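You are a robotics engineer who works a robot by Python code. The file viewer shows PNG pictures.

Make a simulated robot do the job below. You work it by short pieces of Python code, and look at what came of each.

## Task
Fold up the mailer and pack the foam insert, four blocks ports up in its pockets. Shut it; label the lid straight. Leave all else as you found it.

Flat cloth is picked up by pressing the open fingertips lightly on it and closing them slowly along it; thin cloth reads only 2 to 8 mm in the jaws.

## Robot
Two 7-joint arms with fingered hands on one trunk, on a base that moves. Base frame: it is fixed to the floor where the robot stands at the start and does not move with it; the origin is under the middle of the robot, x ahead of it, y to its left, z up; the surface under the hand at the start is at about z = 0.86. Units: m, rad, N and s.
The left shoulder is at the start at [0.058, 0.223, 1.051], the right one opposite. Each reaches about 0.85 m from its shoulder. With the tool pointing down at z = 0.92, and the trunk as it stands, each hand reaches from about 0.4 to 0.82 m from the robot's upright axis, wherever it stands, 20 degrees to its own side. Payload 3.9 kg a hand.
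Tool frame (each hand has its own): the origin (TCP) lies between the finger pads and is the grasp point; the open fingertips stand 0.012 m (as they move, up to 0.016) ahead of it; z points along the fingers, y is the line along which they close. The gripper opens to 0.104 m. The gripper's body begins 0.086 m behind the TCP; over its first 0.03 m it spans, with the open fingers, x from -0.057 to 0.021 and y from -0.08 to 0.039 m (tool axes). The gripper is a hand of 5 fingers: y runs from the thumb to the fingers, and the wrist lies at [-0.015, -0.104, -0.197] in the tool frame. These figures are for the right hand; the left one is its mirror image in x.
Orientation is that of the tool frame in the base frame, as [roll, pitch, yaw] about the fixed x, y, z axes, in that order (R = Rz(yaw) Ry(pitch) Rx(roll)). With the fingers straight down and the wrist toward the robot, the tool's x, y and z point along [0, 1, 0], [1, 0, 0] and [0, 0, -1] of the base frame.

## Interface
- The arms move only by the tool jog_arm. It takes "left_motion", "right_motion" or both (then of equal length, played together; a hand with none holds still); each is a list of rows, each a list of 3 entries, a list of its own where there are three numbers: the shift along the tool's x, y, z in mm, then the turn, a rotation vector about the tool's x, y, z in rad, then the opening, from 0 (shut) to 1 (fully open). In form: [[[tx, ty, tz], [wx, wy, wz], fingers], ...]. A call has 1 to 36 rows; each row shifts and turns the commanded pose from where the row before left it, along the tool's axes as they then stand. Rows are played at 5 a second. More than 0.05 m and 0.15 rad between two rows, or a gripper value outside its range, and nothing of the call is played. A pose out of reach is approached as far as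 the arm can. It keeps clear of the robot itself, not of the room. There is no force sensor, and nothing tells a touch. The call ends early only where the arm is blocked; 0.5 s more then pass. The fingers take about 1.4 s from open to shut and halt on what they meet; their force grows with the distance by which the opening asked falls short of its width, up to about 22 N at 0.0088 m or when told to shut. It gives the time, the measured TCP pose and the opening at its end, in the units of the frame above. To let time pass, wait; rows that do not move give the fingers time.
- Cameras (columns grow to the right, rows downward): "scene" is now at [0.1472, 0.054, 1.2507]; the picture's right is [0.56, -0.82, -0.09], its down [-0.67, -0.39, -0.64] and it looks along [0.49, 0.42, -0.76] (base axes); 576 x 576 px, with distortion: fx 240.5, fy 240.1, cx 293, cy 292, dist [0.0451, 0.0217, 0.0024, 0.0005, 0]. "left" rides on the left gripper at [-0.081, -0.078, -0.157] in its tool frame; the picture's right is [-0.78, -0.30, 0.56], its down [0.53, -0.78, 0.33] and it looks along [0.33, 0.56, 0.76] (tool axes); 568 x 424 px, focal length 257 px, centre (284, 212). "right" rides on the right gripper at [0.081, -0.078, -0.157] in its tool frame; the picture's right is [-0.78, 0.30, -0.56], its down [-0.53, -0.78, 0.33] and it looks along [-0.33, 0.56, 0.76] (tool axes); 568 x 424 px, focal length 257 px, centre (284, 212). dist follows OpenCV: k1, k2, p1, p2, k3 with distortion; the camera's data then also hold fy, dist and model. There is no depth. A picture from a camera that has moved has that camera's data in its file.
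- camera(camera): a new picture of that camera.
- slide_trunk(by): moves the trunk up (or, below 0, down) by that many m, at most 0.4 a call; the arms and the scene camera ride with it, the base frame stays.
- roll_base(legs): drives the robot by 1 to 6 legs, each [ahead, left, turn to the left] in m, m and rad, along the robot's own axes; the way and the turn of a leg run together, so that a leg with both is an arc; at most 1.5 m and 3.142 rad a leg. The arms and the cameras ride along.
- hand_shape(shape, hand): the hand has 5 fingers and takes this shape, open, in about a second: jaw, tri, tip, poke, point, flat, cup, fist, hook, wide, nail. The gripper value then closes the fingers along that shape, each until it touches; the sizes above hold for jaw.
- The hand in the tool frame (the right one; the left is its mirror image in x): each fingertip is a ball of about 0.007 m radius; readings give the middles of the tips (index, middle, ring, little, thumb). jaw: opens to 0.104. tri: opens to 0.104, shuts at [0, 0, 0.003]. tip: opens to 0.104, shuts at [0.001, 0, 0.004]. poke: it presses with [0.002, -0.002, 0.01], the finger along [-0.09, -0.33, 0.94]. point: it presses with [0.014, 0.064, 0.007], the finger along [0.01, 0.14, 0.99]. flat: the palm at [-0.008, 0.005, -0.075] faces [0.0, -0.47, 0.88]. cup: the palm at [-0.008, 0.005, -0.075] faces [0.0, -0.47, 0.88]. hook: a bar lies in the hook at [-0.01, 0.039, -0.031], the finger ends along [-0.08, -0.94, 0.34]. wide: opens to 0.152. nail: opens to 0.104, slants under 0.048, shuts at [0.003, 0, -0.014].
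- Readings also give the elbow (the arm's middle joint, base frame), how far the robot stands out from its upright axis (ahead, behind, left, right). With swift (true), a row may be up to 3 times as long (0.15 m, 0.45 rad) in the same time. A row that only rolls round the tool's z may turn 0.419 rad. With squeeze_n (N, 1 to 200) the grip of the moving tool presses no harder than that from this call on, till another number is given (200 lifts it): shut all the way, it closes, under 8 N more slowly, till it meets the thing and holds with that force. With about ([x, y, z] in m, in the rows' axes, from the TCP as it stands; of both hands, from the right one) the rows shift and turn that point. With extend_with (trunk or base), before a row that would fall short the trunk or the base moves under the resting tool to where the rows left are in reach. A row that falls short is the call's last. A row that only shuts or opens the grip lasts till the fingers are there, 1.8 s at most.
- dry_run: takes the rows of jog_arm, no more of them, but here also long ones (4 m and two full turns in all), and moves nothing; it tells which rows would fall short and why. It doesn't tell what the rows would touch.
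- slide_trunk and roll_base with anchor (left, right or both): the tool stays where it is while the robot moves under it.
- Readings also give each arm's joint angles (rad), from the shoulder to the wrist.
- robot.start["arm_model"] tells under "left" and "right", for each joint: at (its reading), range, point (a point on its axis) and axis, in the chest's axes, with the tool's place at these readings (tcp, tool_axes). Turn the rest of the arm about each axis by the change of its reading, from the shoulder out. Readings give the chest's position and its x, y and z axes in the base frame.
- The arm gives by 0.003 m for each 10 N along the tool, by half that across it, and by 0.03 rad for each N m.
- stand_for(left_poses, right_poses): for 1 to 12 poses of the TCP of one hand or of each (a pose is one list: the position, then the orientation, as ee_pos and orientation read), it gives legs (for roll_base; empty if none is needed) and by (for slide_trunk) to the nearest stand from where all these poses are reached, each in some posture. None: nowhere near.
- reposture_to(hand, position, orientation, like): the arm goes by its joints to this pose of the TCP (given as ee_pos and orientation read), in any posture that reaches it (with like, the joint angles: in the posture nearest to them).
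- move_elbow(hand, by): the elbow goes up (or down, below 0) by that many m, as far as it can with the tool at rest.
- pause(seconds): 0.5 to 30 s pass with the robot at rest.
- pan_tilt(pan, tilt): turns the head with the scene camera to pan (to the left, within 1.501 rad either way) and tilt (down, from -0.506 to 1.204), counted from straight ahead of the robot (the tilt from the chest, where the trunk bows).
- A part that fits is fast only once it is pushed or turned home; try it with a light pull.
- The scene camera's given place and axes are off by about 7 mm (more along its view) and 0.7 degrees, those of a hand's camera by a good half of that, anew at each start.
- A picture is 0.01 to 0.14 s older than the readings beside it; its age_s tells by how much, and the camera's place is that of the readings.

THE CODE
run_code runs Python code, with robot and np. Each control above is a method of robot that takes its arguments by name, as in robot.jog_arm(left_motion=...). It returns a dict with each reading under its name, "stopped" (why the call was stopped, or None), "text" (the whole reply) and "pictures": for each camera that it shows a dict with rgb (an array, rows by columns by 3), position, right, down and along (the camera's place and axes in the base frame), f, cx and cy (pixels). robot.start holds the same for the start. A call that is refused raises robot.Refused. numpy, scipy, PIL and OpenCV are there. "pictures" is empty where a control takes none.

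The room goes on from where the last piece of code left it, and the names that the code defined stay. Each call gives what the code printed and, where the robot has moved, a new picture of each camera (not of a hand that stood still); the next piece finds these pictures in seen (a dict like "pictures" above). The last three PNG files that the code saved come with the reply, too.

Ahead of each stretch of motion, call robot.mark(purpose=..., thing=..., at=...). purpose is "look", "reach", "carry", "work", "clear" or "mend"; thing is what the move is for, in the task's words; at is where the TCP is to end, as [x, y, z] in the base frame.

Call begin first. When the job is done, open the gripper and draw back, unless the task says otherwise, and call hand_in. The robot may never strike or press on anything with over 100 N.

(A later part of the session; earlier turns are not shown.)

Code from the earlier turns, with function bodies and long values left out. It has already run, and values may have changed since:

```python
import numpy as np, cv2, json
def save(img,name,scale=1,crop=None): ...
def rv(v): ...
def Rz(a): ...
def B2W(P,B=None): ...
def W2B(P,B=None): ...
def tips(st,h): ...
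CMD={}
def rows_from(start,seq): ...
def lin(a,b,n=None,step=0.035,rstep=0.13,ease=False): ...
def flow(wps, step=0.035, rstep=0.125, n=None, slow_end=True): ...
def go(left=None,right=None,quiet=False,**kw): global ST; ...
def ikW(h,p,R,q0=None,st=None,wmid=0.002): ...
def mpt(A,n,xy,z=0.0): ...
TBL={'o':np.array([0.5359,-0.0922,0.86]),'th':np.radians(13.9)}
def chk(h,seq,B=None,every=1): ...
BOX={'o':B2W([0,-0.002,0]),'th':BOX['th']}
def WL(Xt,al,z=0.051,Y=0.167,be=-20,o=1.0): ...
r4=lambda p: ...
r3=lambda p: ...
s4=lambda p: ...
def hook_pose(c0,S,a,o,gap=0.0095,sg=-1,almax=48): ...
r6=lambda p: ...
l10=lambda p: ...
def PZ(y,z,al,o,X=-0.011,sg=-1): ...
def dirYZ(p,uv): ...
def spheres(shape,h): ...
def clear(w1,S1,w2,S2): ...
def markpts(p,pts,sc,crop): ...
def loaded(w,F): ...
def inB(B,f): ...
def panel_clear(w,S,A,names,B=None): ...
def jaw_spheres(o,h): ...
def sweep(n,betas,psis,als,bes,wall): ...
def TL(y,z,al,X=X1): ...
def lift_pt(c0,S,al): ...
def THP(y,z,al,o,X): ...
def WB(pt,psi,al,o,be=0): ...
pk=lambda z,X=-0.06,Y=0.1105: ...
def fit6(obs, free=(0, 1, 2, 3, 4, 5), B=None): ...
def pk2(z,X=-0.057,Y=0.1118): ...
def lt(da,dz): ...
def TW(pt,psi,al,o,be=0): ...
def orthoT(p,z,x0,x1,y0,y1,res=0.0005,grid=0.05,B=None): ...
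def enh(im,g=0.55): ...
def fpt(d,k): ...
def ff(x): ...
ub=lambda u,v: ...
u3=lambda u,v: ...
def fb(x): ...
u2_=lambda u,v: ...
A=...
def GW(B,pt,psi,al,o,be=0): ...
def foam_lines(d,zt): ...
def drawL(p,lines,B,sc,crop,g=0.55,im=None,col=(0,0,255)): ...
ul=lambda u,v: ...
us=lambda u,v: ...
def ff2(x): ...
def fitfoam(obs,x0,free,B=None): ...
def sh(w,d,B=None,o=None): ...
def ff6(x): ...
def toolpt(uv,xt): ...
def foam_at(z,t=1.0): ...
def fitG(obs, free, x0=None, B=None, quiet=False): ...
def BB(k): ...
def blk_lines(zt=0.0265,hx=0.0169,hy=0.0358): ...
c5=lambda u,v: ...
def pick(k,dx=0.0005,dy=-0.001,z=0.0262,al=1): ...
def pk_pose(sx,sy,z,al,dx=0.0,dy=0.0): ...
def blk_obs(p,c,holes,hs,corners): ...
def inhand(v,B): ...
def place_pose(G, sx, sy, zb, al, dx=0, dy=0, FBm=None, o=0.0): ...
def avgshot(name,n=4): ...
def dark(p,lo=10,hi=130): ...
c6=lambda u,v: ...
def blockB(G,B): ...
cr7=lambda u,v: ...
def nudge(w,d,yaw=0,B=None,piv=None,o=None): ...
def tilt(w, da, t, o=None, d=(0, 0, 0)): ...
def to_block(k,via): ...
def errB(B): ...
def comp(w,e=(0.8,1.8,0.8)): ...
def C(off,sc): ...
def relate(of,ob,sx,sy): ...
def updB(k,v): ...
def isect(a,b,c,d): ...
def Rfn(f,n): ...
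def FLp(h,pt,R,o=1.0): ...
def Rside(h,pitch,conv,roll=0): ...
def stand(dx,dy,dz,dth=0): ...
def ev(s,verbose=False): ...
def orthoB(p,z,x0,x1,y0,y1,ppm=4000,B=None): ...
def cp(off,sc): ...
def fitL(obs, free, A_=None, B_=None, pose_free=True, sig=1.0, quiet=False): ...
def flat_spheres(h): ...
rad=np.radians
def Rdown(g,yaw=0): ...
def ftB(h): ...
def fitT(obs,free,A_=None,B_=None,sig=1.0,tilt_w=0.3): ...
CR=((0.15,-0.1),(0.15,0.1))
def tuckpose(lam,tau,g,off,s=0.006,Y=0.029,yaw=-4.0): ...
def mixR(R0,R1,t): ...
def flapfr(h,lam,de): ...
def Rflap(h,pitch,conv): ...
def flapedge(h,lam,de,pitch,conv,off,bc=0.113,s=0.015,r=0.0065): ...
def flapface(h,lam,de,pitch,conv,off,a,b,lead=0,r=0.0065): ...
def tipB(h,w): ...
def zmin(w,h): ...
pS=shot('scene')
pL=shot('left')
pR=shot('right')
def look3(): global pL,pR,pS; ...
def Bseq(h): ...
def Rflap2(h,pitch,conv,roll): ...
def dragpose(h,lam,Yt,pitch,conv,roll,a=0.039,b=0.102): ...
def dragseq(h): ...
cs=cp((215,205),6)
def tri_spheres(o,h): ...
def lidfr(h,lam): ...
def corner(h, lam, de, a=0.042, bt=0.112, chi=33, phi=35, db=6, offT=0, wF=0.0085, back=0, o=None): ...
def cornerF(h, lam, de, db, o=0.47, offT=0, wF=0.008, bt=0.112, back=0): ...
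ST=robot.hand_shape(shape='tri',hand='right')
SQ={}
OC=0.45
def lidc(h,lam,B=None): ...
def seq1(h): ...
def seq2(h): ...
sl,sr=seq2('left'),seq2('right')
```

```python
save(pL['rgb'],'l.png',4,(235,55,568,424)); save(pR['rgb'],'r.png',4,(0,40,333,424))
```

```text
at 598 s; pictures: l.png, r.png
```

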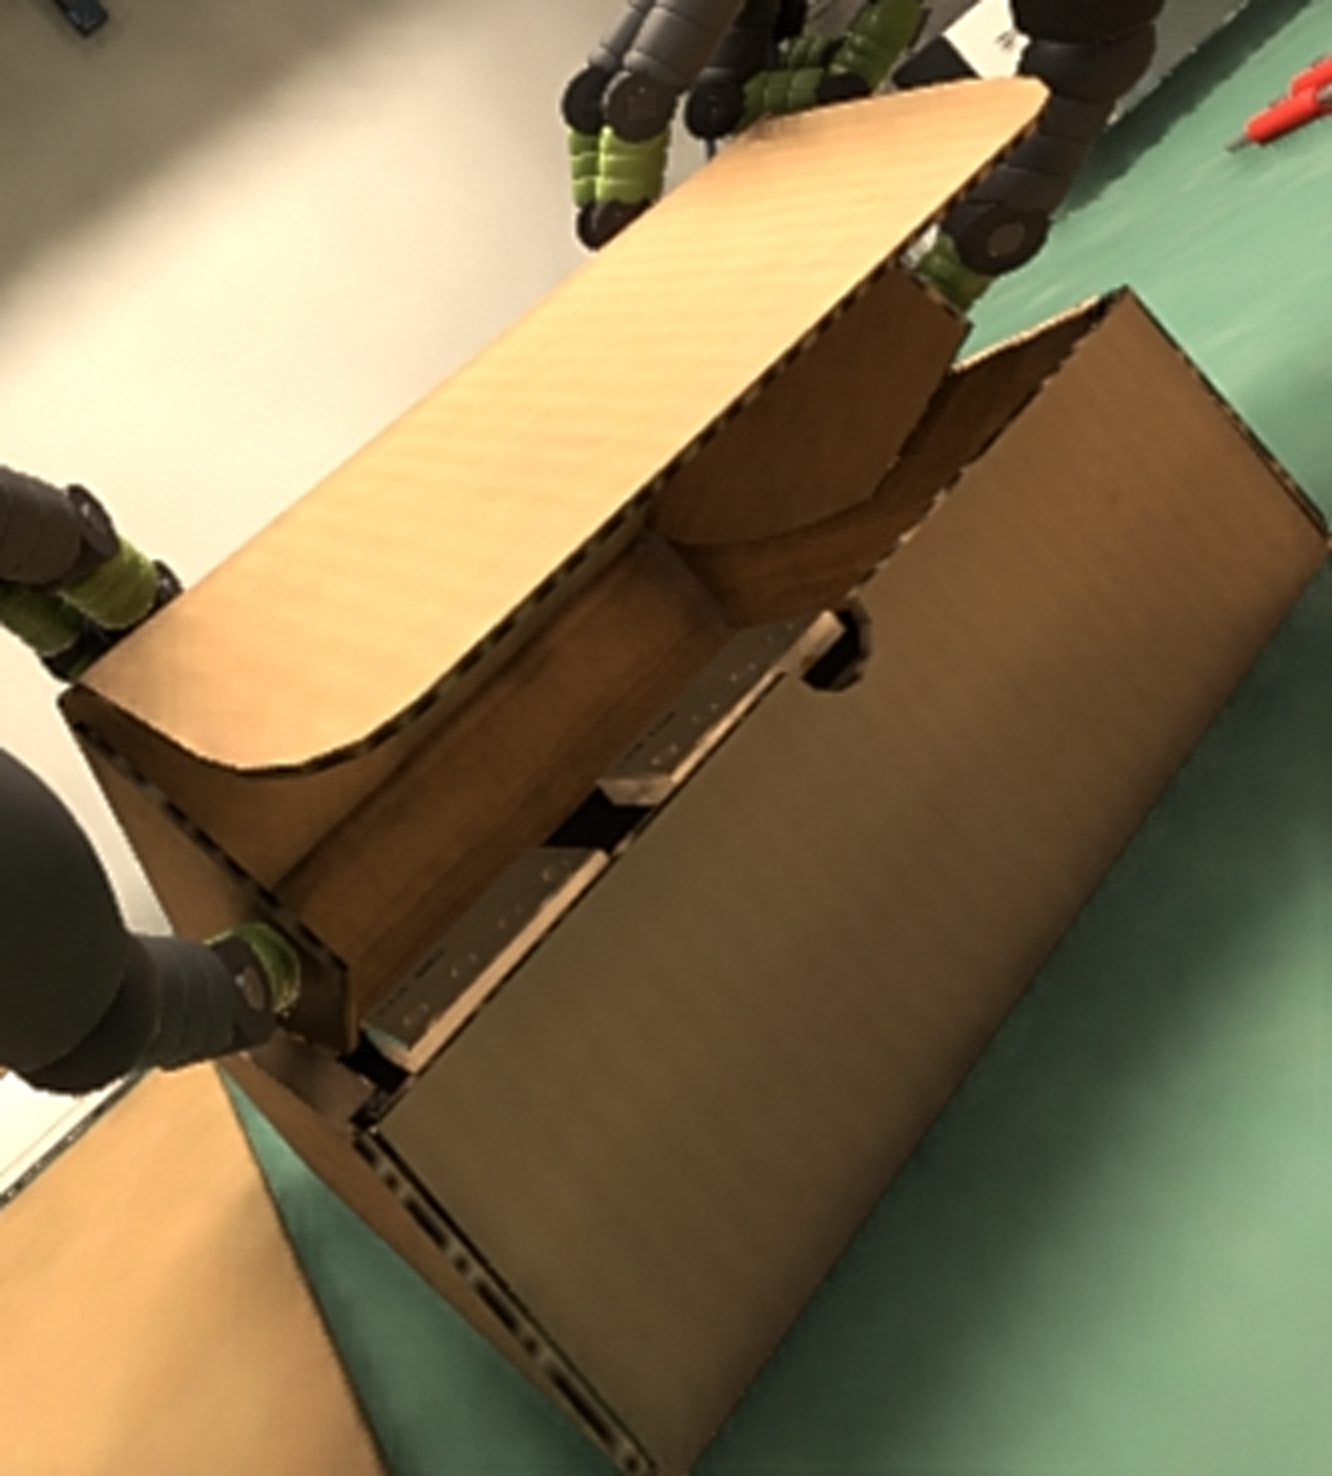

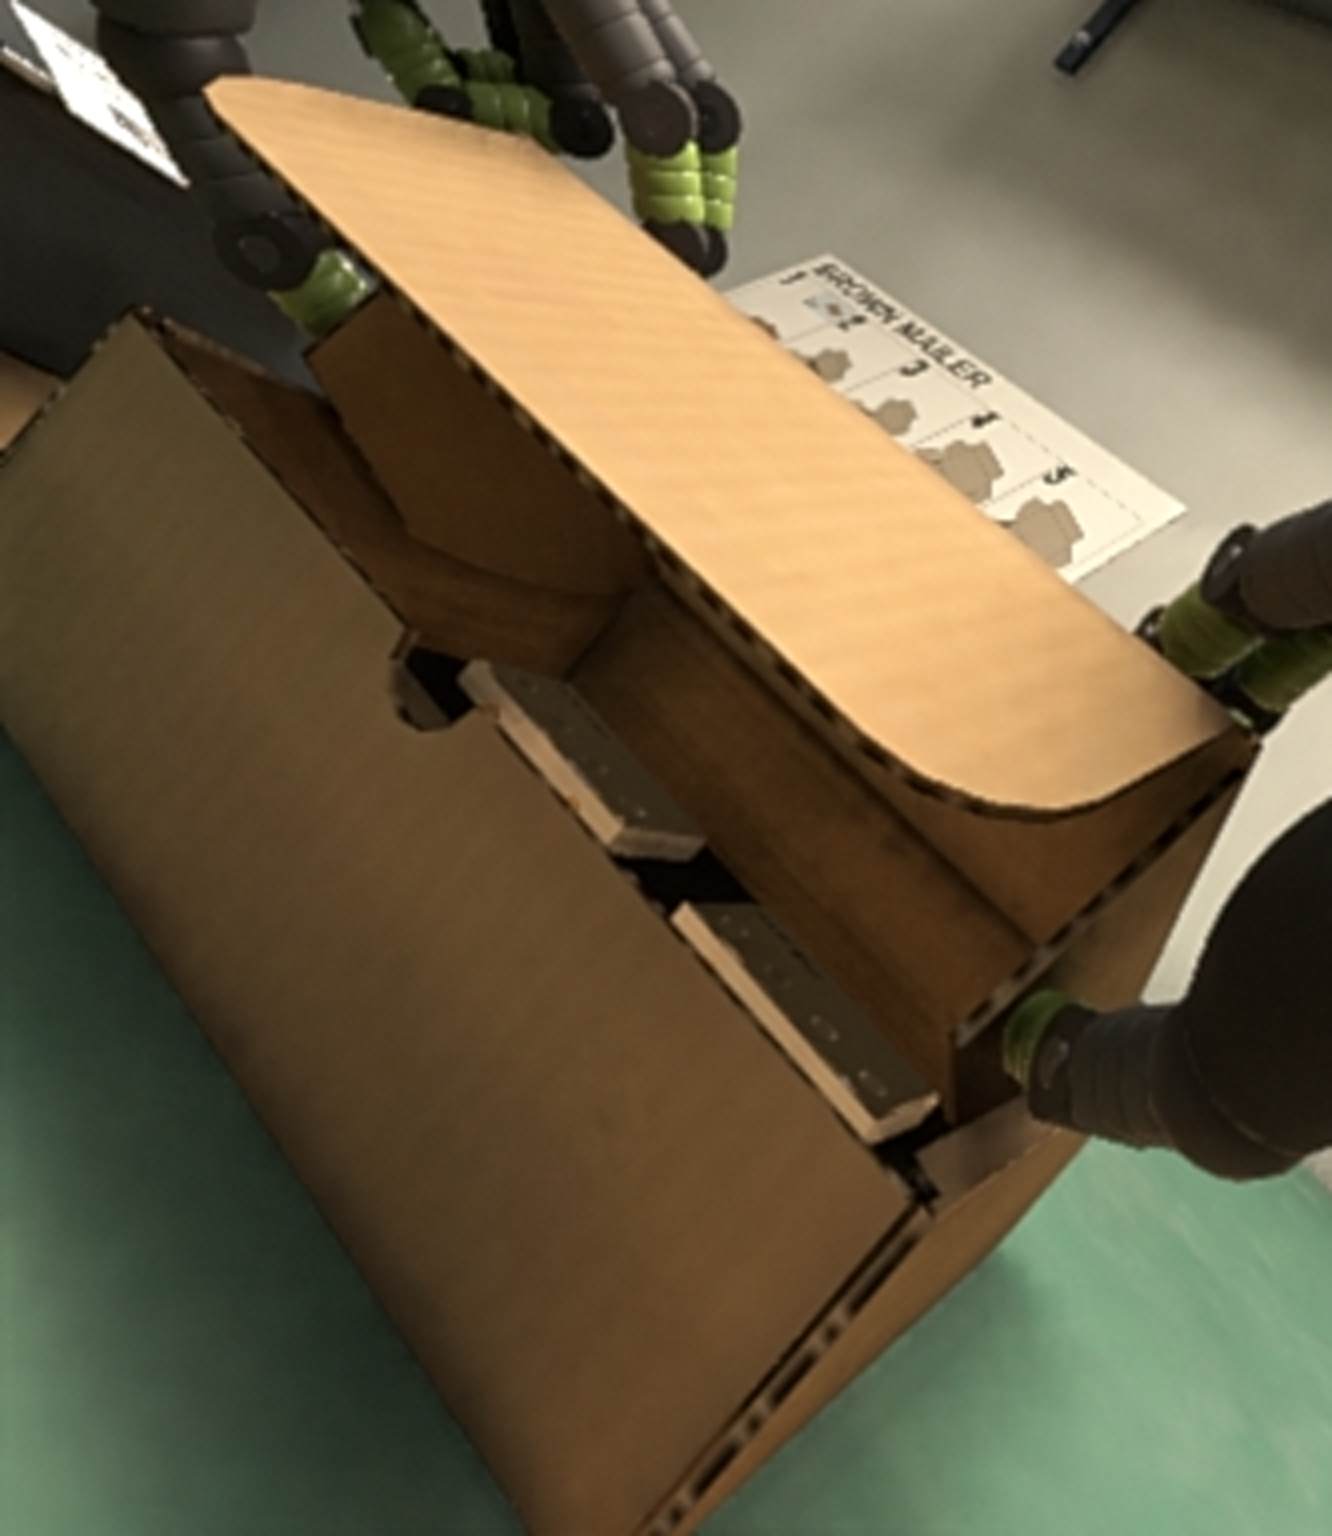

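```python
cl,cr=cp((235,55),4),cp((0,40),4); FE=((0.0697,-0.1),(0.0697,0.1)); FB=((0,-0.1),(0,0.1))
def mkobs(tl):
    TE=((tl,-0.08),(tl,0.08))
    return [(pL,'LID',(0.150,0.107),cl(68,695)),(pL,'LID',CR,cl(200,586)),(pL,'LID',CR,cl(690,180)),(pL,'TU',TE,cl(450,683)),(pL,'TU',TE,cl(1000,155)),(pL,'DL',(0.061,-0.124),cl(342,968)),(pL,'DR',(0.061,0.124),cl(968,323)),(pL,'F',(0.0697,0.115),cl(1124,290)),(pL,'F',(0.0697,-0.115),cl(372,1130)),(pL,'F',(0,0.115),cl(1330,535)),(pL,'F',FB,cl(790,1325)),(pL,'LID',(0,-0.107),cl(648,535)),
 (pR,'LID',(0.150,-0.107),cr(1254,738)),(pR,'LID',CR,cr(1120,628)),(pR,'LID',CR,cr(600,192)),(pR,'TU',TE,cr(840,725)),(pR,'TU',TE,cr(270,178)),(pR,'DR',(0.061,0.124),cr(957,1038)),(pR,'DL',(0.061,-0.124),cr(308,350)),(pR,'F',(0.0697,-0.115),cr(140,311)),(pR,'F',(0.0697,0.115),cr(916,1200)),(pR,'F',FB,cr(400,1290)),
 (pS,'TU',TE,cs(500,648)),(pS,'TU',TE,cs(830,614)),(pS,'F',(0,-0.115),cs(408,750)),(pS,'F',(0,0.115),cs(860,697))]
for tl in(0.0625,0.0645,0.0665):
    A1,B1=fitL(mkobs(tl),['LID','TU','DR','DL','F']); print(tl,'tip',mpt(A1,'TU',(tl,0)),'crease',mpt(A1,'LID',(0.15,0)),'wall',mpt(A1,'F',(0.0697,0)))
```

```text
{'LID': np.float64(58.4), 'TU': np.float64(64.1), 'DR': np.float64(94.8), 'DL': np.float64(95.3), 'F': np.float64(87.6)} dX,dY,dyaw,dz [-0.  -1.3 -0.5 -1. ] shifts [ 0.1  0.2 -2.2 -1.8  0.1 -0.4] 
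res [-0.8  0.7  0.1  0.5  0.2  0.9  1.  -0.2  1.8  0.3  0.1  1.4  1.4 -4.4 -1.6  4.   2.1 -1.7 -1.9  2.6  0.4 -1.3  0.3 -0.1 -0.9 -0.8 -0.2 -1.3 -0.4 -0.5  0.3
 -2.3 -1.3 -2.3 -0.9 -1.1  0.1  0.6  0.2  0.9]
0.0625 tip [-0.1048  0.      0.1156] crease [-0.0523  0.      0.1496] wall [-0.0794  0.      0.0718]
{'LID': np.float64(58.4), 'TU': np.float64(62.5), 'DR': np.float64(94.7), 'DL': np.float64(95.3), 'F': np.float64(87.6)} dX,dY,dyaw,dz [-0.  -1.3 -0.5 -1. ] shifts [ 0.1  0.2 -2.1 -1.8  0.1 -0.1] 
res [-0.8  0.7  0.1  0.5  0.1  0.9  0.9 -0.2  1.8  0.3  0.1  1.4  1.5 -4.4 -1.6  4.   2.1 -1.7 -1.9  2.6  0.4 -1.3  0.3 -0.1 -0.8 -0.7 -0.2 -1.2 -0.4 -0.5  0.3
 -2.3 -1.3 -2.3 -0.5 -0.7  0.1  0.3  0.2  0.7]
0.0645 tip [-0.1075  0.      0.1162] crease [-0.0523  0.      0.1496] wall [-0.0794  0.      0.0718]
{'LID': np.float64(58.3), 'TU': np.float64(60.9), 'DR': np.float64(94.7), 'DL': np.float64(95.3), 'F': np.float64(87.6)} dX,dY,dyaw,dz [ 0.  -1.3 -0.5 -1. ] shifts [ 0.   0.2 -2.1 -1.8  0.2  0.1] 
res [-0.8  0.7  0.1  0.5  0.1  0.9  0.9 -0.2  1.8  0.3  0.1  1.4  1.5 -4.4 -1.6  4.1  2.1 -1.7 -1.9  2.6  0.4 -1.3  0.3 -0.1 -0.8 -0.7 -0.3 -1.2 -0.4 -0.5  0.4
 -2.4 -1.3 -2.3 -0.1 -0.3  0.   0.1  0.2  0.4]
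0.0665 tip [-0.1101  0.      0.1167] crease [-0.0523  0.      0.1497] wall [-0.0794  0.      0.0718]
at 598 s; pictures: none, as the robot has not moved
```

```python
BOX.update(o=B2W((0,-0.001,0)),th=BOX['th']-rad(0.4)); A.update(LID=58.4,TU=63,DL=88,DR=88); H3=np.array([0.076,0,0.0705])
def idxT(h,o): return np.array([0.0087*(1 if h=='right' else -1),0.0075+0.052*o,0.004])
def pivot(h,w,R,d=(0,0,0),o=None):
    # turn the hand about its index tip
    o=w[2] if o is None else o; c=w[0]+w[1]@idxT(h,w[2])+Rz(BOX['th'])@np.array(d); return [c-R@idxT(h,o),R,o]
def front(lam,tau,a=0.046,bf=0.117,Y=0.0,yaw=-15,offT=0,wF=0.008,back=0):
    l=rad(lam); eb=np.array([-np.sin(l),0,np.cos(l)]); ew=np.array([np.cos(l),0,np.sin(l)]); ey=np.array([0,1.,0]); t=rad(tau)
    T=H3+0.15*eb+a*(np.cos(t)*eb-np.sin(t)*ew)+(0.0085-offT/1000)*(np.sin(t)*eb+np.cos(t)*ew)+Y*ey
    db=(T-H3)@eb-bf; F=H3+bf*eb+wF*ew+(Y+db*np.tan(rad(yaw)))*ey
    y=F-T; D=np.linalg.norm(y); y/=D; x=np.cross(ew,y); x/=np.linalg.norm(x); z=np.cross(x,y)
    o=(D-0.0155)/0.104; p=(F+T)/2-0.0035*z-back*z
    return [B2W(p),Rz(BOX['th'])@np.c_[x,y,z],o]
l0,r0=CMD['left'],CMD['right']
WC=[front(58.4,63,0.048,offT=-7,wF=0.014),front(58.4,63,0.048),front(59,85,0.047,offT=2),front(60,107,0.0455,offT=3),front(68,107,0.0455,offT=3)]
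for chi,phi,db in((25,27,2),(45,27,2),(45,20,-10),(55,25,-15),(50,35,-5)):
    rr=pivot('right',r0,corner('right',59,94,chi=chi,phi=phi,db=db,o=OC)[1]); Sr=tri_spheres(OC,'right'); q,e,W=ikW('right',rr[0],rr[1])
    print(chi,phi,db,[round(float(clear(w,tri_spheres(w[2],'left'),rr,Sr)),3) for w in WC],np.round(q,2),'e%.4f'%e,'cam',W2B(rr[0]+rr[1]@Sr[-1,:3]).round(3),'thumb',W2B(rr[0]+rr[1]@Sr[24,:3]).round(3),panel_clear(rr,np.delete(Sr,[10,11],0),A,['LID','TU','DR','R1']))
for w,(l,t) in zip(WC,((58.4,63),(58.4,63),(59,85),(60,107),(68,107))):
    S=tri_spheres(w[2],'left'); print('o%.2f'%w[2],W2B(w[0]).round(3),'thumb',W2B(w[0]+w[1]@S[24,:3]).round(4),panel_clear(w,np.delete(S,[10,11,22,23,24,25],0),{**A,'LID':l,'TU':t},['LID','TU','F']),'tip',mpt({**A,'LID':l,'TU':t},'TU',(0.064,0)).round(4))
chk('left',WC)
```

```text
25 27 2 [0.034, 0.035, 0.04, 0.045, 0.048] [ 0.28  0.38 -0.08  1.56  1.68 -0.73 -1.3 ] e0.0000 cam [-0.232 -0.135  0.139] thumb [-0.044 -0.109  0.089] {'LID': 0.0037, 'TU': 0.0124, 'DR': -0.0087, 'R1': 0.0078}
45 27 2 [0.034, 0.035, 0.04, 0.045, 0.047] [ 0.46  0.55 -0.27  1.52  1.67 -0.85 -1.34] e0.0000 cam [-0.218 -0.168  0.162] thumb [-0.036 -0.125  0.102] {'LID': 0.0051, 'TU': 0.014, 'DR': 0.0078, 'R1': 0.0209}
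45 20 -10 [0.029, 0.03, 0.034, 0.039, 0.04] [ 0.6   0.83 -0.69  1.74  1.24 -0.48 -0.66] e0.0000 cam [-0.23  -0.123  0.184] thumb [-0.048 -0.125  0.109] {'LID': 0.0058, 'TU': 0.0156, 'DR': 0.0078, 'R1': 0.0284}
55 25 -15 [0.024, 0.025, 0.029, 0.034, 0.037] [ 0.76  0.82 -0.77  1.7   1.26 -0.71 -0.66] e0.0000 cam [-0.219 -0.129  0.216] thumb [-0.047 -0.13   0.12 ] {'LID': 0.0065, 'TU': 0.0178, 'DR': 0.0131, 'R1': 0.0397}
50 35 -5 [0.032, 0.034, 0.038, 0.044, 0.047] [ 0.62  0.63 -0.43  1.47  1.62 -0.94 -1.12] e0.0000 cam [-0.205 -0.174  0.204] thumb [-0.04  -0.128  0.108] {'LID': 0.0072, 'TU': 0.0182, 'DR': 0.011, 'R1': 0.0281}
o0.68 [-0.059 -0.009  0.144] thumb [-0.1011  0.0001  0.1378] {'LID': 0.0168, 'TU': 0.0168, 'F': 0.0724} tip [-0.1067  0.      0.1158]
o0.62 [-0.059 -0.008  0.138] thumb [-0.0974  0.0001  0.1318] {'LID': 0.012, 'TU': 0.0104, 'F': 0.0658} tip [-0.1067  0.      0.1158]
o0.53 [-0.054 -0.005  0.129] thumb [-0.0858  0.0001  0.1139] {'LID': 0.0039, 'TU': 0.0041, 'F': 0.0455} tip [-0.0904  0.      0.0961]
o0.42 [-0.047 -0.003  0.122] thumb [-0.07    0.0001  0.1027] {'LID': -0.0017, 'TU': -0.0008, 'F': 0.0305} tip [-0.0684  0.      0.0835]
o0.42 [-0.053 -0.003  0.104] thumb [-0.073   0.0001  0.082 ] {'LID': -0.0018, 'TU': -0.0009, 'F': 0.0096} tip [-0.0686  0.      0.0633]
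0 [ 1.38  0.18 -1.5   1.56  0.7  -1.3   1.42] e0.0000 el [-0.25  0.48  0.32] wr [-0.17  0.19  0.33]
1 [ 1.36  0.18 -1.5   1.57  0.66 -1.3   1.43] e0.0000 el [-0.25  0.49  0.32] wr [-0.17  0.19  0.32]
2 [ 1.07  0.18 -1.33  1.68  0.14 -1.37  1.39] e0.0000 el [-0.28  0.49  0.23] wr [-0.21  0.19  0.27]
3 [ 0.82  0.16 -1.24  1.7  -0.33 -1.29  1.37] e0.0000 el [-0.32  0.48  0.17] wr [-0.24  0.19  0.22]
4 [ 0.62  0.12 -1.14  1.67 -0.64 -1.15  1.33] e0.0000 el [-0.37  0.47  0.12] wr [-0.26  0.19  0.18]
at 598 s; pictures: none, as the robot has not moved
```

```python
BF=0.124
pre=front(58.4,63,0.047,bf=BF,offT=-7,wF=0.015)
v1=[l0[0]-l0[1][:,2]*0.016+B2W((0,0.004,0.008))-BOX['o'],mixR(l0[1],pre[1],0.12),0.58]
v2=[B2W((-0.066,0.075,0.158)),mixR(l0[1],pre[1],0.55),0.66]; v3=[B2W((-0.068,0.02,0.156)),mixR(l0[1],pre[1],0.9),pre[2]]
sl=flow([l0,v1,v2,v3,pre],step=0.03); print(len(sl),pre[2])
rr=pivot('right',r0,corner('right',59,94,chi=45,phi=30,db=0,o=OC)[1],d=(0,0,-0.0005)); sr=lin(r0,rr,n=4); sr+= [rr]*(len(sl)-4)
for i,(w,b) in enumerate(zip(sl,sr)):
    lag=[w[0],w[1],sl[max(i-2,0)][2] if i>1 else OC]
    print(panel_clear(lag,tri_spheres(lag[2],'left'),A,['LID','TU','DL','L1']),round(float(clear(w,tri_spheres(w[2],'left'),b,tri_spheres(OC,'right'))),3))
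print(robot.dry_run(left_motion=rows_from(CMD['left'],sl),right_motion=rows_from(CMD['right'],sr))['text'][:100])
```

```text
9 0.6256789144798021
{'LID': 0.0044, 'TU': 0.0135, 'DL': 0.0028, 'L1': 0.0231} 0.146
{'LID': 0.0098, 'TU': 0.011, 'DL': 0.0087, 'L1': 0.0369} 0.143
{'LID': 0.0179, 'TU': -0.002, 'DL': 0.0219, 'L1': 0.0462} 0.132
{'LID': 0.0211, 'TU': -0.0001, 'DL': 0.0353, 'L1': 0.0577} 0.117
{'LID': 0.0202, 'TU': 0.0062, 'DL': 0.0343, 'L1': 0.0682} 0.103
{'LID': 0.0181, 'TU': 0.0111, 'DL': 0.0349, 'L1': 0.0826} 0.085
{'LID': 0.0145, 'TU': 0.0151, 'DL': 0.0446, 'L1': 0.1014} 0.064
{'LID': 0.0098, 'TU': 0.0124, 'DL': 0.0563, 'L1': 0.1149} 0.046
{'LID': 0.0059, 'TU': 0.0071, 'DL': 0.0646, 'L1': 0.1167} 0.035
every row is in reach
left fingertips at the last pose, as now bent (base frame): [[0.48, 0.027, 1.0
at 598 s; pictures: scene
```

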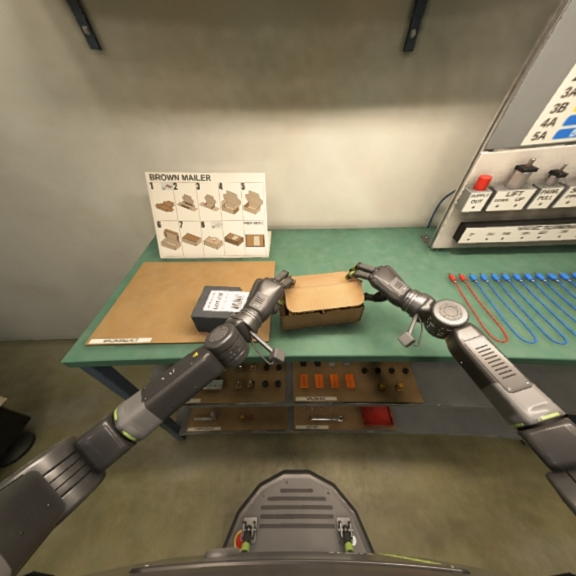

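```python
v1=[B2W((-0.045,0.113,0.145)),mixR(l0[1],pre[1],0.25),0.6]
v2=[B2W((-0.063,0.085,0.168)),mixR(l0[1],pre[1],0.65),pre[2]]; v3=[B2W((-0.066,0.025,0.16)),mixR(l0[1],pre[1],0.93),pre[2]]
sl=flow([l0,v1,v2,v3,pre],step=0.026); sr=lin(r0,rr,n=4); sr+= [rr]*(len(sl)-4)
cl_=[min(panel_clear(w,tri_spheres(sl[max(i-2,0)][2] if i>1 else OC,'left'),A,['LID','TU','DL','L1']).values()) for i,w in enumerate(sl)]; print(cl_)
assert min(cl_[1:])>0.005
robot.mark(purpose='reach',thing='lid tuck flap',at=list(map(float,pre[0])))
go(left=sl,right=sr)
print(lidc('left',58.4),lidc('right',58.4)); look3()
```

```text
[0.0013, 0.009, 0.0119, 0.0057, 0.0118, 0.0167, 0.0186, 0.0153, 0.0095, 0.0058]
left tcpB [-0.061  -0.007   0.1469] err mm [0.2 0.6 0.4] rot [0.004 0.001 0.003] open 0.0647 idx [-0.0245 -0.0247  0.149 ] thb [-0.0994  0.001   0.1386] q [ 0.92  0.02 -0.94  1.61  0.22 -1.55  0.98]
right tcpB [-0.0288 -0.1045  0.1227] err mm [-0.6 -0.9 -0.3] rot [0.002 0.003 0.   ] open 0.0473 idx [-0.022  -0.0768  0.1353] thb [-0.0394 -0.1238  0.1013] q [ 0.62  0.77 -0.62  1.5   1.97 -0.65 -1.36]
[[-0.1317, 0.0142, 0.1267], [-0.114, 0.0146, 0.122], [-0.106, -0.0339, 0.1851]] [[-0.0302, 0.0039, 0.1174], [-0.0195, 0.0156, 0.1093], [0.0168, -0.0343, 0.1144]]
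at 601 s; pictures: scene, right, left, l.png, r.png, s.png
```

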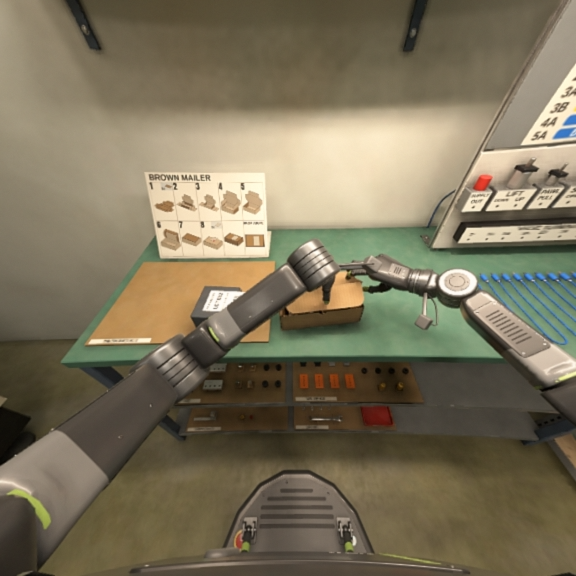

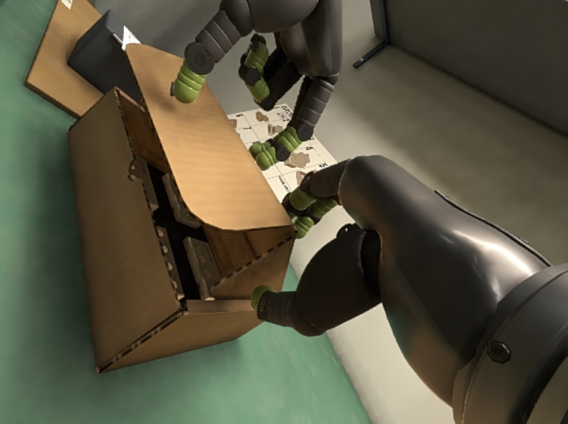

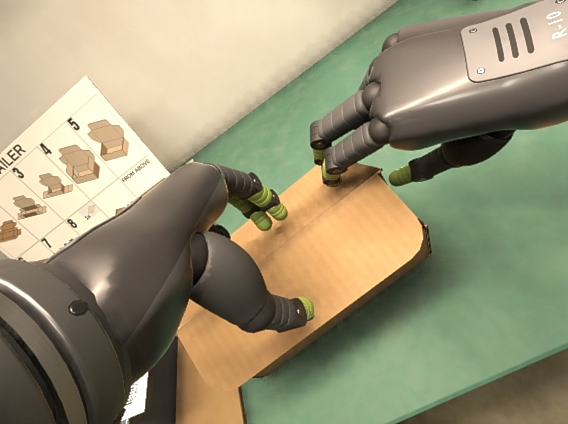

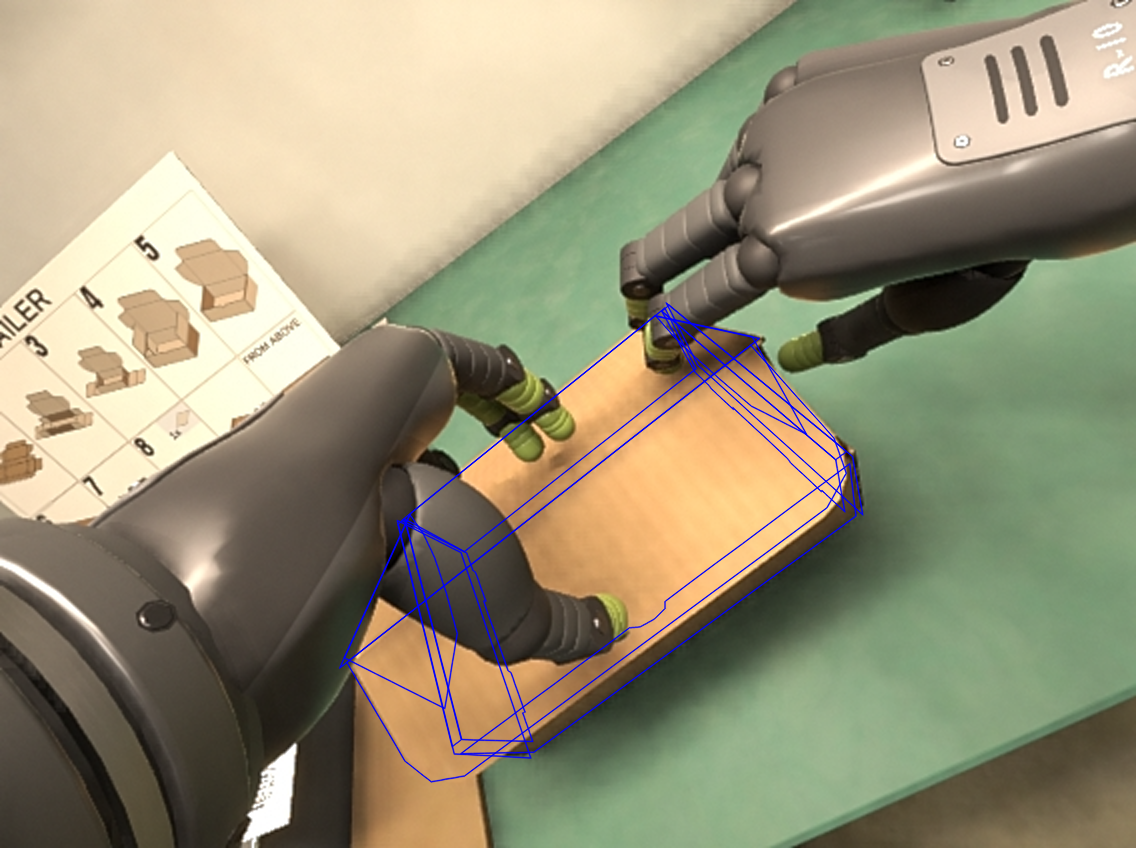

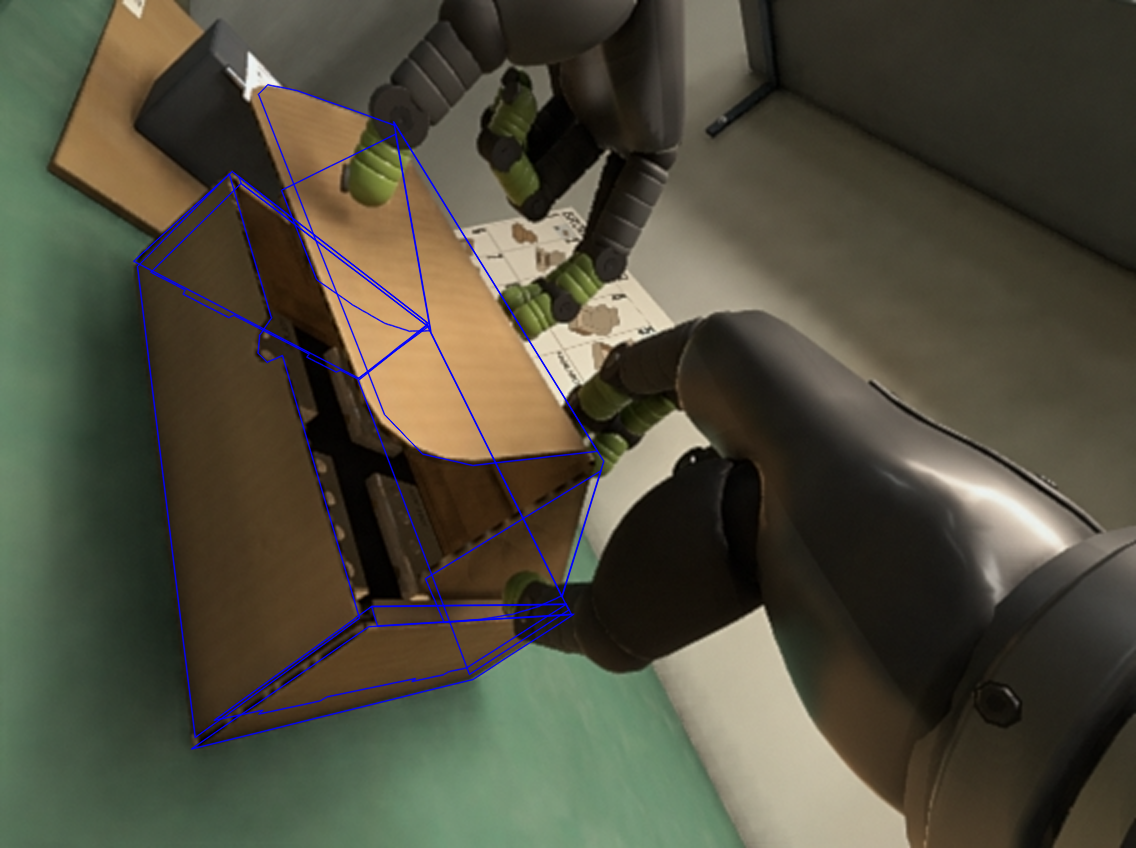

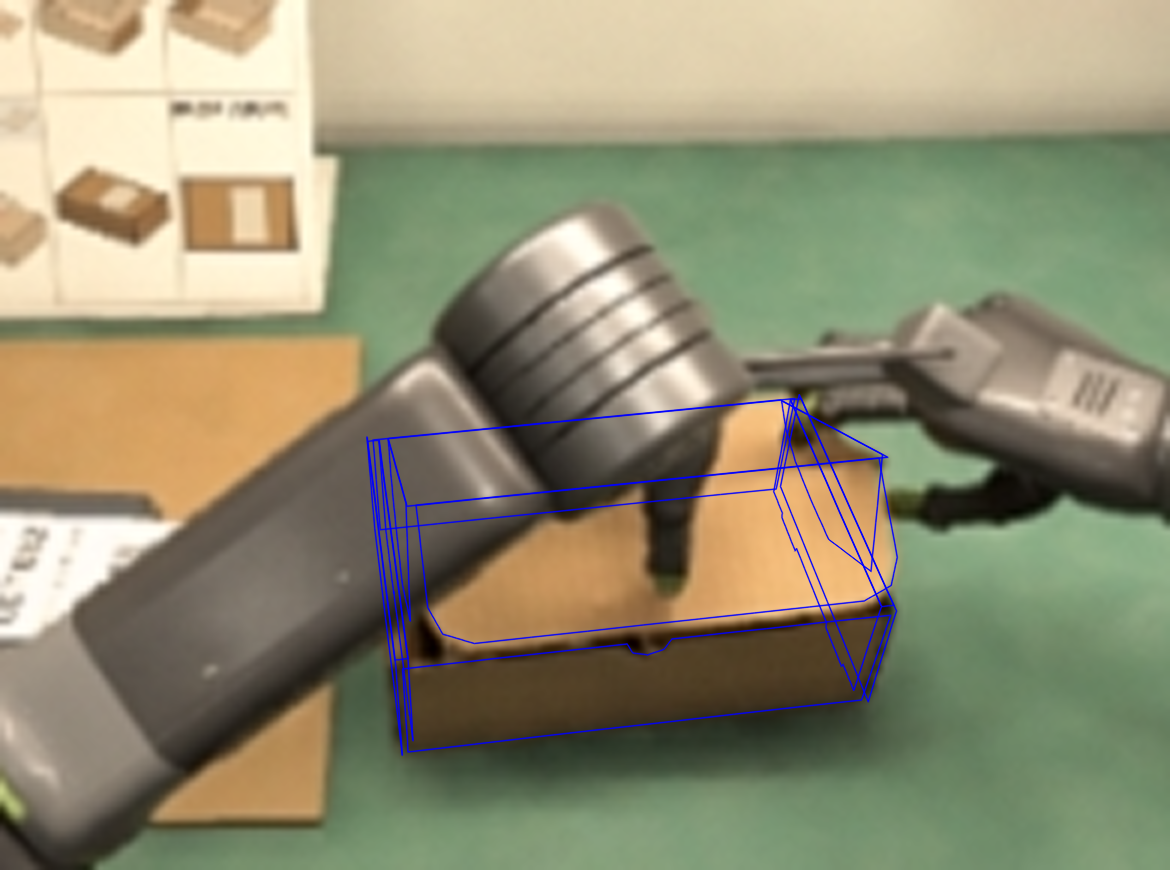

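```python
planC=[(59.5,64,0.047,0,0.008),(59.8,75,0.0465,1,0.0075),(60,86,0.046,1.5,0.007),(60.2,97,0.0455,2,0.007),(60.4,107,0.045,2.5,0.007)]
sl=[front(l,t,a,bf=BF,offT=of,wF=wf) for l,t,a,of,wf in planC]; print([round(w[2]*104,1) for w in [pre]+sl])
robot.mark(purpose='work',thing='lid tuck flap',at=list(map(float,sl[-1][0])))
go(left=sl)
print(lidc('left',60.4),ftB('left'),ST['left_fingertips']); A.update(LID=60.4,TU=107); look3()
```

```text
[np.float64(65.1), np.float64(57.4), np.float64(53.4), np.float64(48.9), np.float64(44.3), np.float64(39.7)]
left tcpB [-0.0523 -0.0011  0.1251] err mm [-0.9  0.6  2.6] rot [0.002 0.003 0.001] open 0.0425 idx [-0.0329 -0.013   0.1414] thb [-0.0731  0.0014  0.1023] q [ 0.71  0.14 -1.18  1.72 -0.52 -1.24  1.34]
[[-0.12, 0.0078, 0.1297], [-0.1024, 0.0075, 0.1247], [-0.1056, -0.046, 0.1454]] [[-0.0329 -0.013   0.1414]
 [-0.0287  0.0046  0.1386]
 [-0.0876  0.0378  0.1603]
 [-0.0897  0.05    0.1633]
 [-0.0731  0.0014  0.1023]] [[-0.0092, 0.0263, 0.0025], [0.0091, 0.0261, 0.0029], [0.0252, -0.0075, -0.0575], [0.0362, -0.0083, -0.064], [0.0006, -0.0307, 0.0038]]
at 603 s; pictures: scene, left, l.png, r.png, s.png
```

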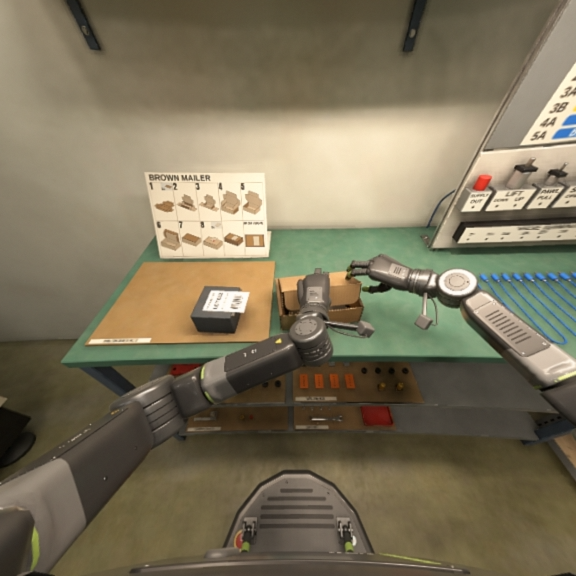

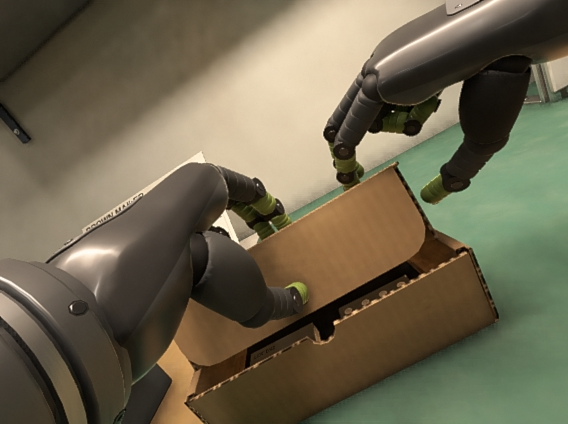

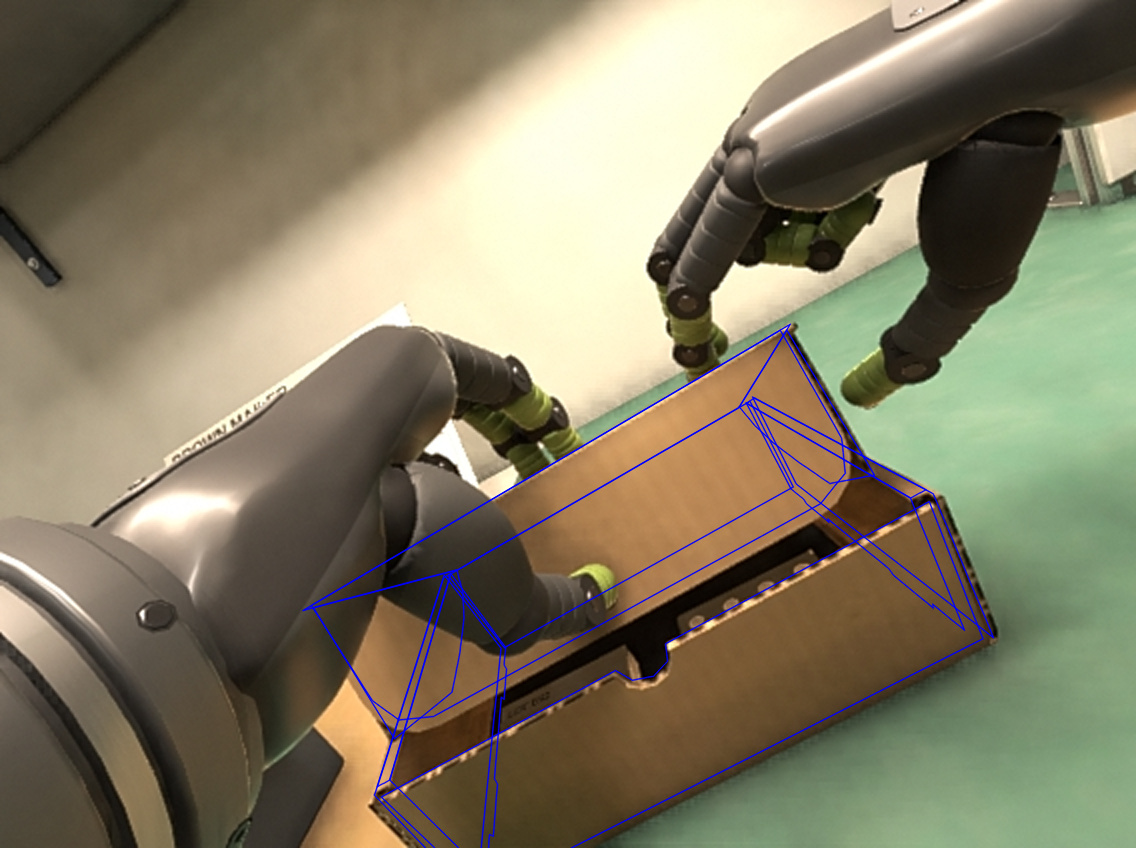

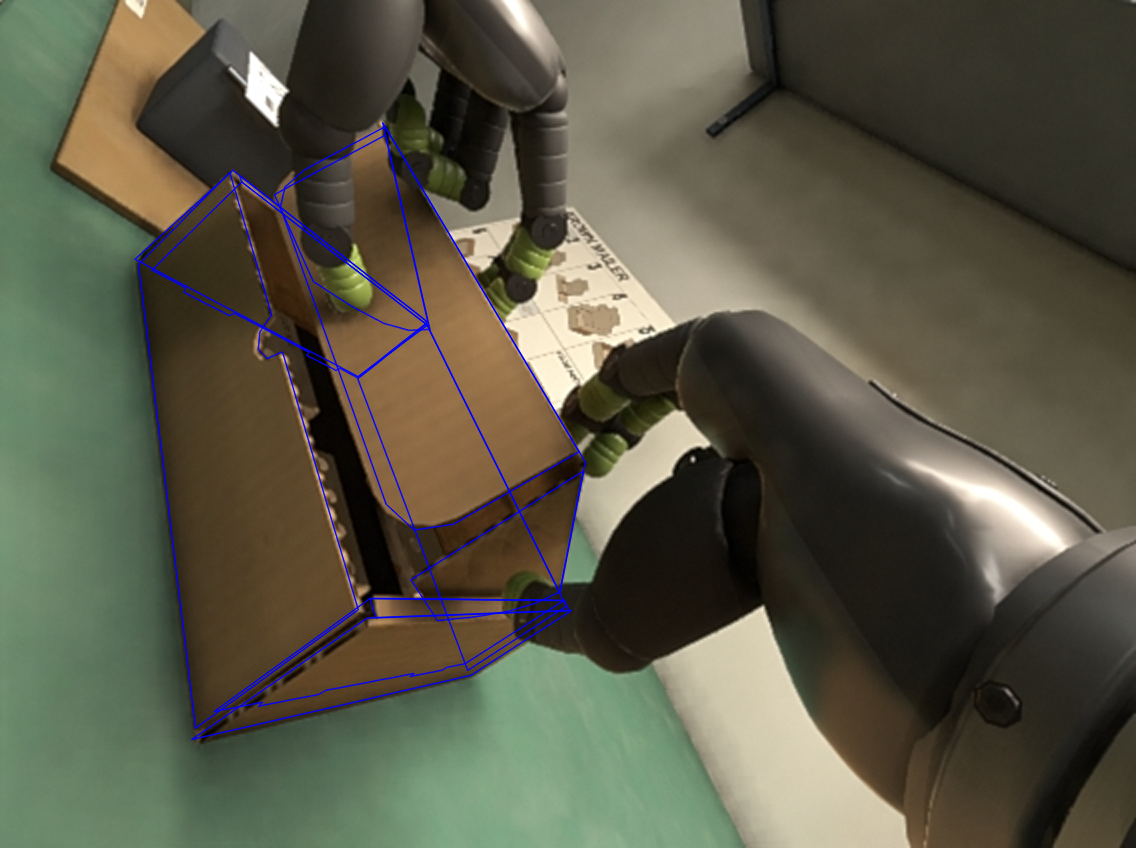

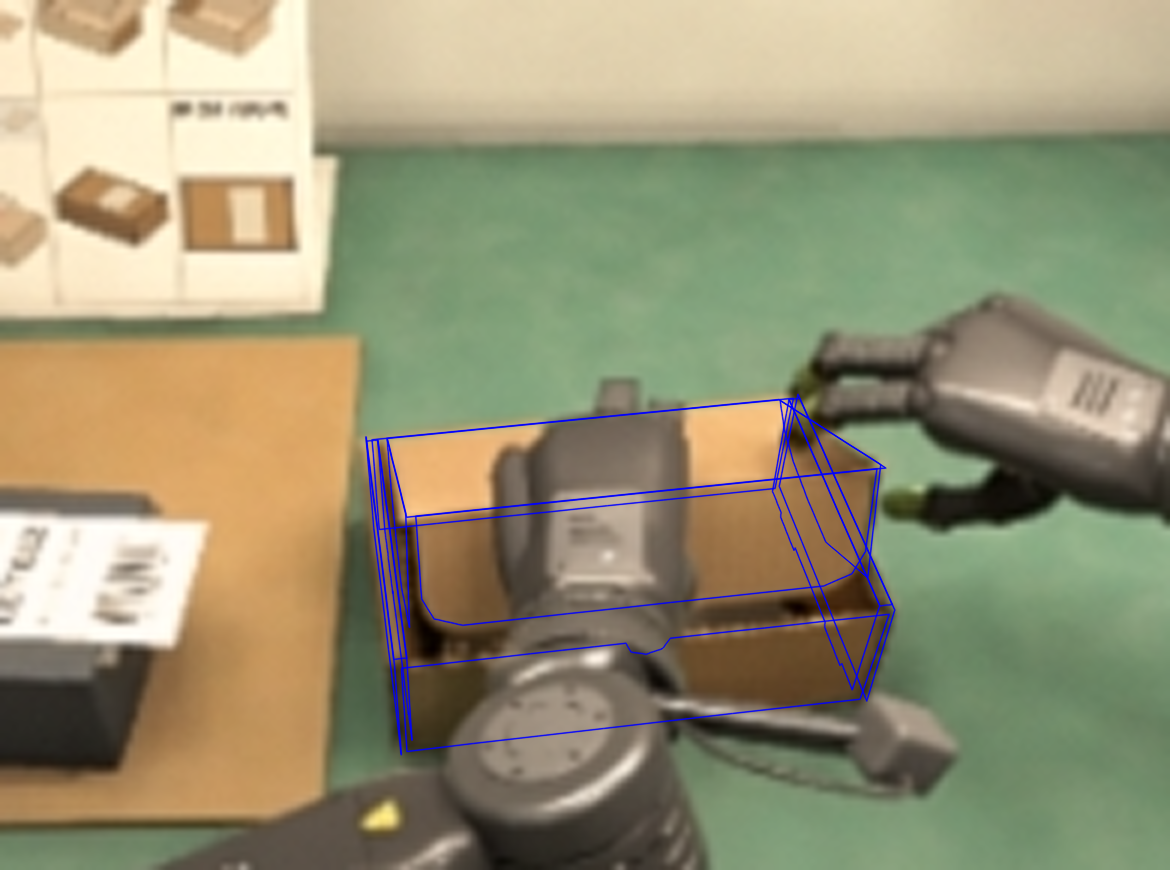

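```python
def about_hinge(w,dl,o=None):
    Rw=Rz(BOX['th'])@rv([0,-rad(dl),0])@Rz(BOX['th']).T; c=B2W(H3); return [c+Rw@(w[0]-c),Rw@w[1],w[2] if o is None else o]
l0=CMD['left']; sl=[about_hinge(l0,d) for d in(1.5,3.5,5.5,7.5,9)]
Sr=tri_spheres(OC,'right'); print([round(float(clear(w,tri_spheres(w[2],'left'),CMD['right'],Sr)),3) for w in sl])
robot.mark(purpose='work',thing='lid tuck flap',at=list(map(float,sl[-1][0])))
go(left=sl)
print(lidc('left',69.4),ftB('left')[4]); A.update(LID=69.4,TU=105); look3(); save(pR['rgb'],'r.png',4,(50,50,320,390))
```

```text
[0.048, 0.049, 0.049, 0.051, 0.052]
left tcpB [-0.0594 -0.0001  0.1043] err mm [-1.5  1.5  2.3] rot [-0.004  0.004 -0.002] open 0.039 idx [-0.0422 -0.0119  0.1215] thb [-0.0761  0.0006  0.08  ] q [ 0.64  0.15 -1.26  1.65 -0.79 -1.17  1.5 ]
[[-0.1189, 0.0061, 0.1286], [-0.103, 0.0065, 0.1247], [-0.1064, -0.0447, 0.1457]] [-0.0761  0.0006  0.08  ]
at 604 s; pictures: scene, left, l.png, s.png, r.png
```

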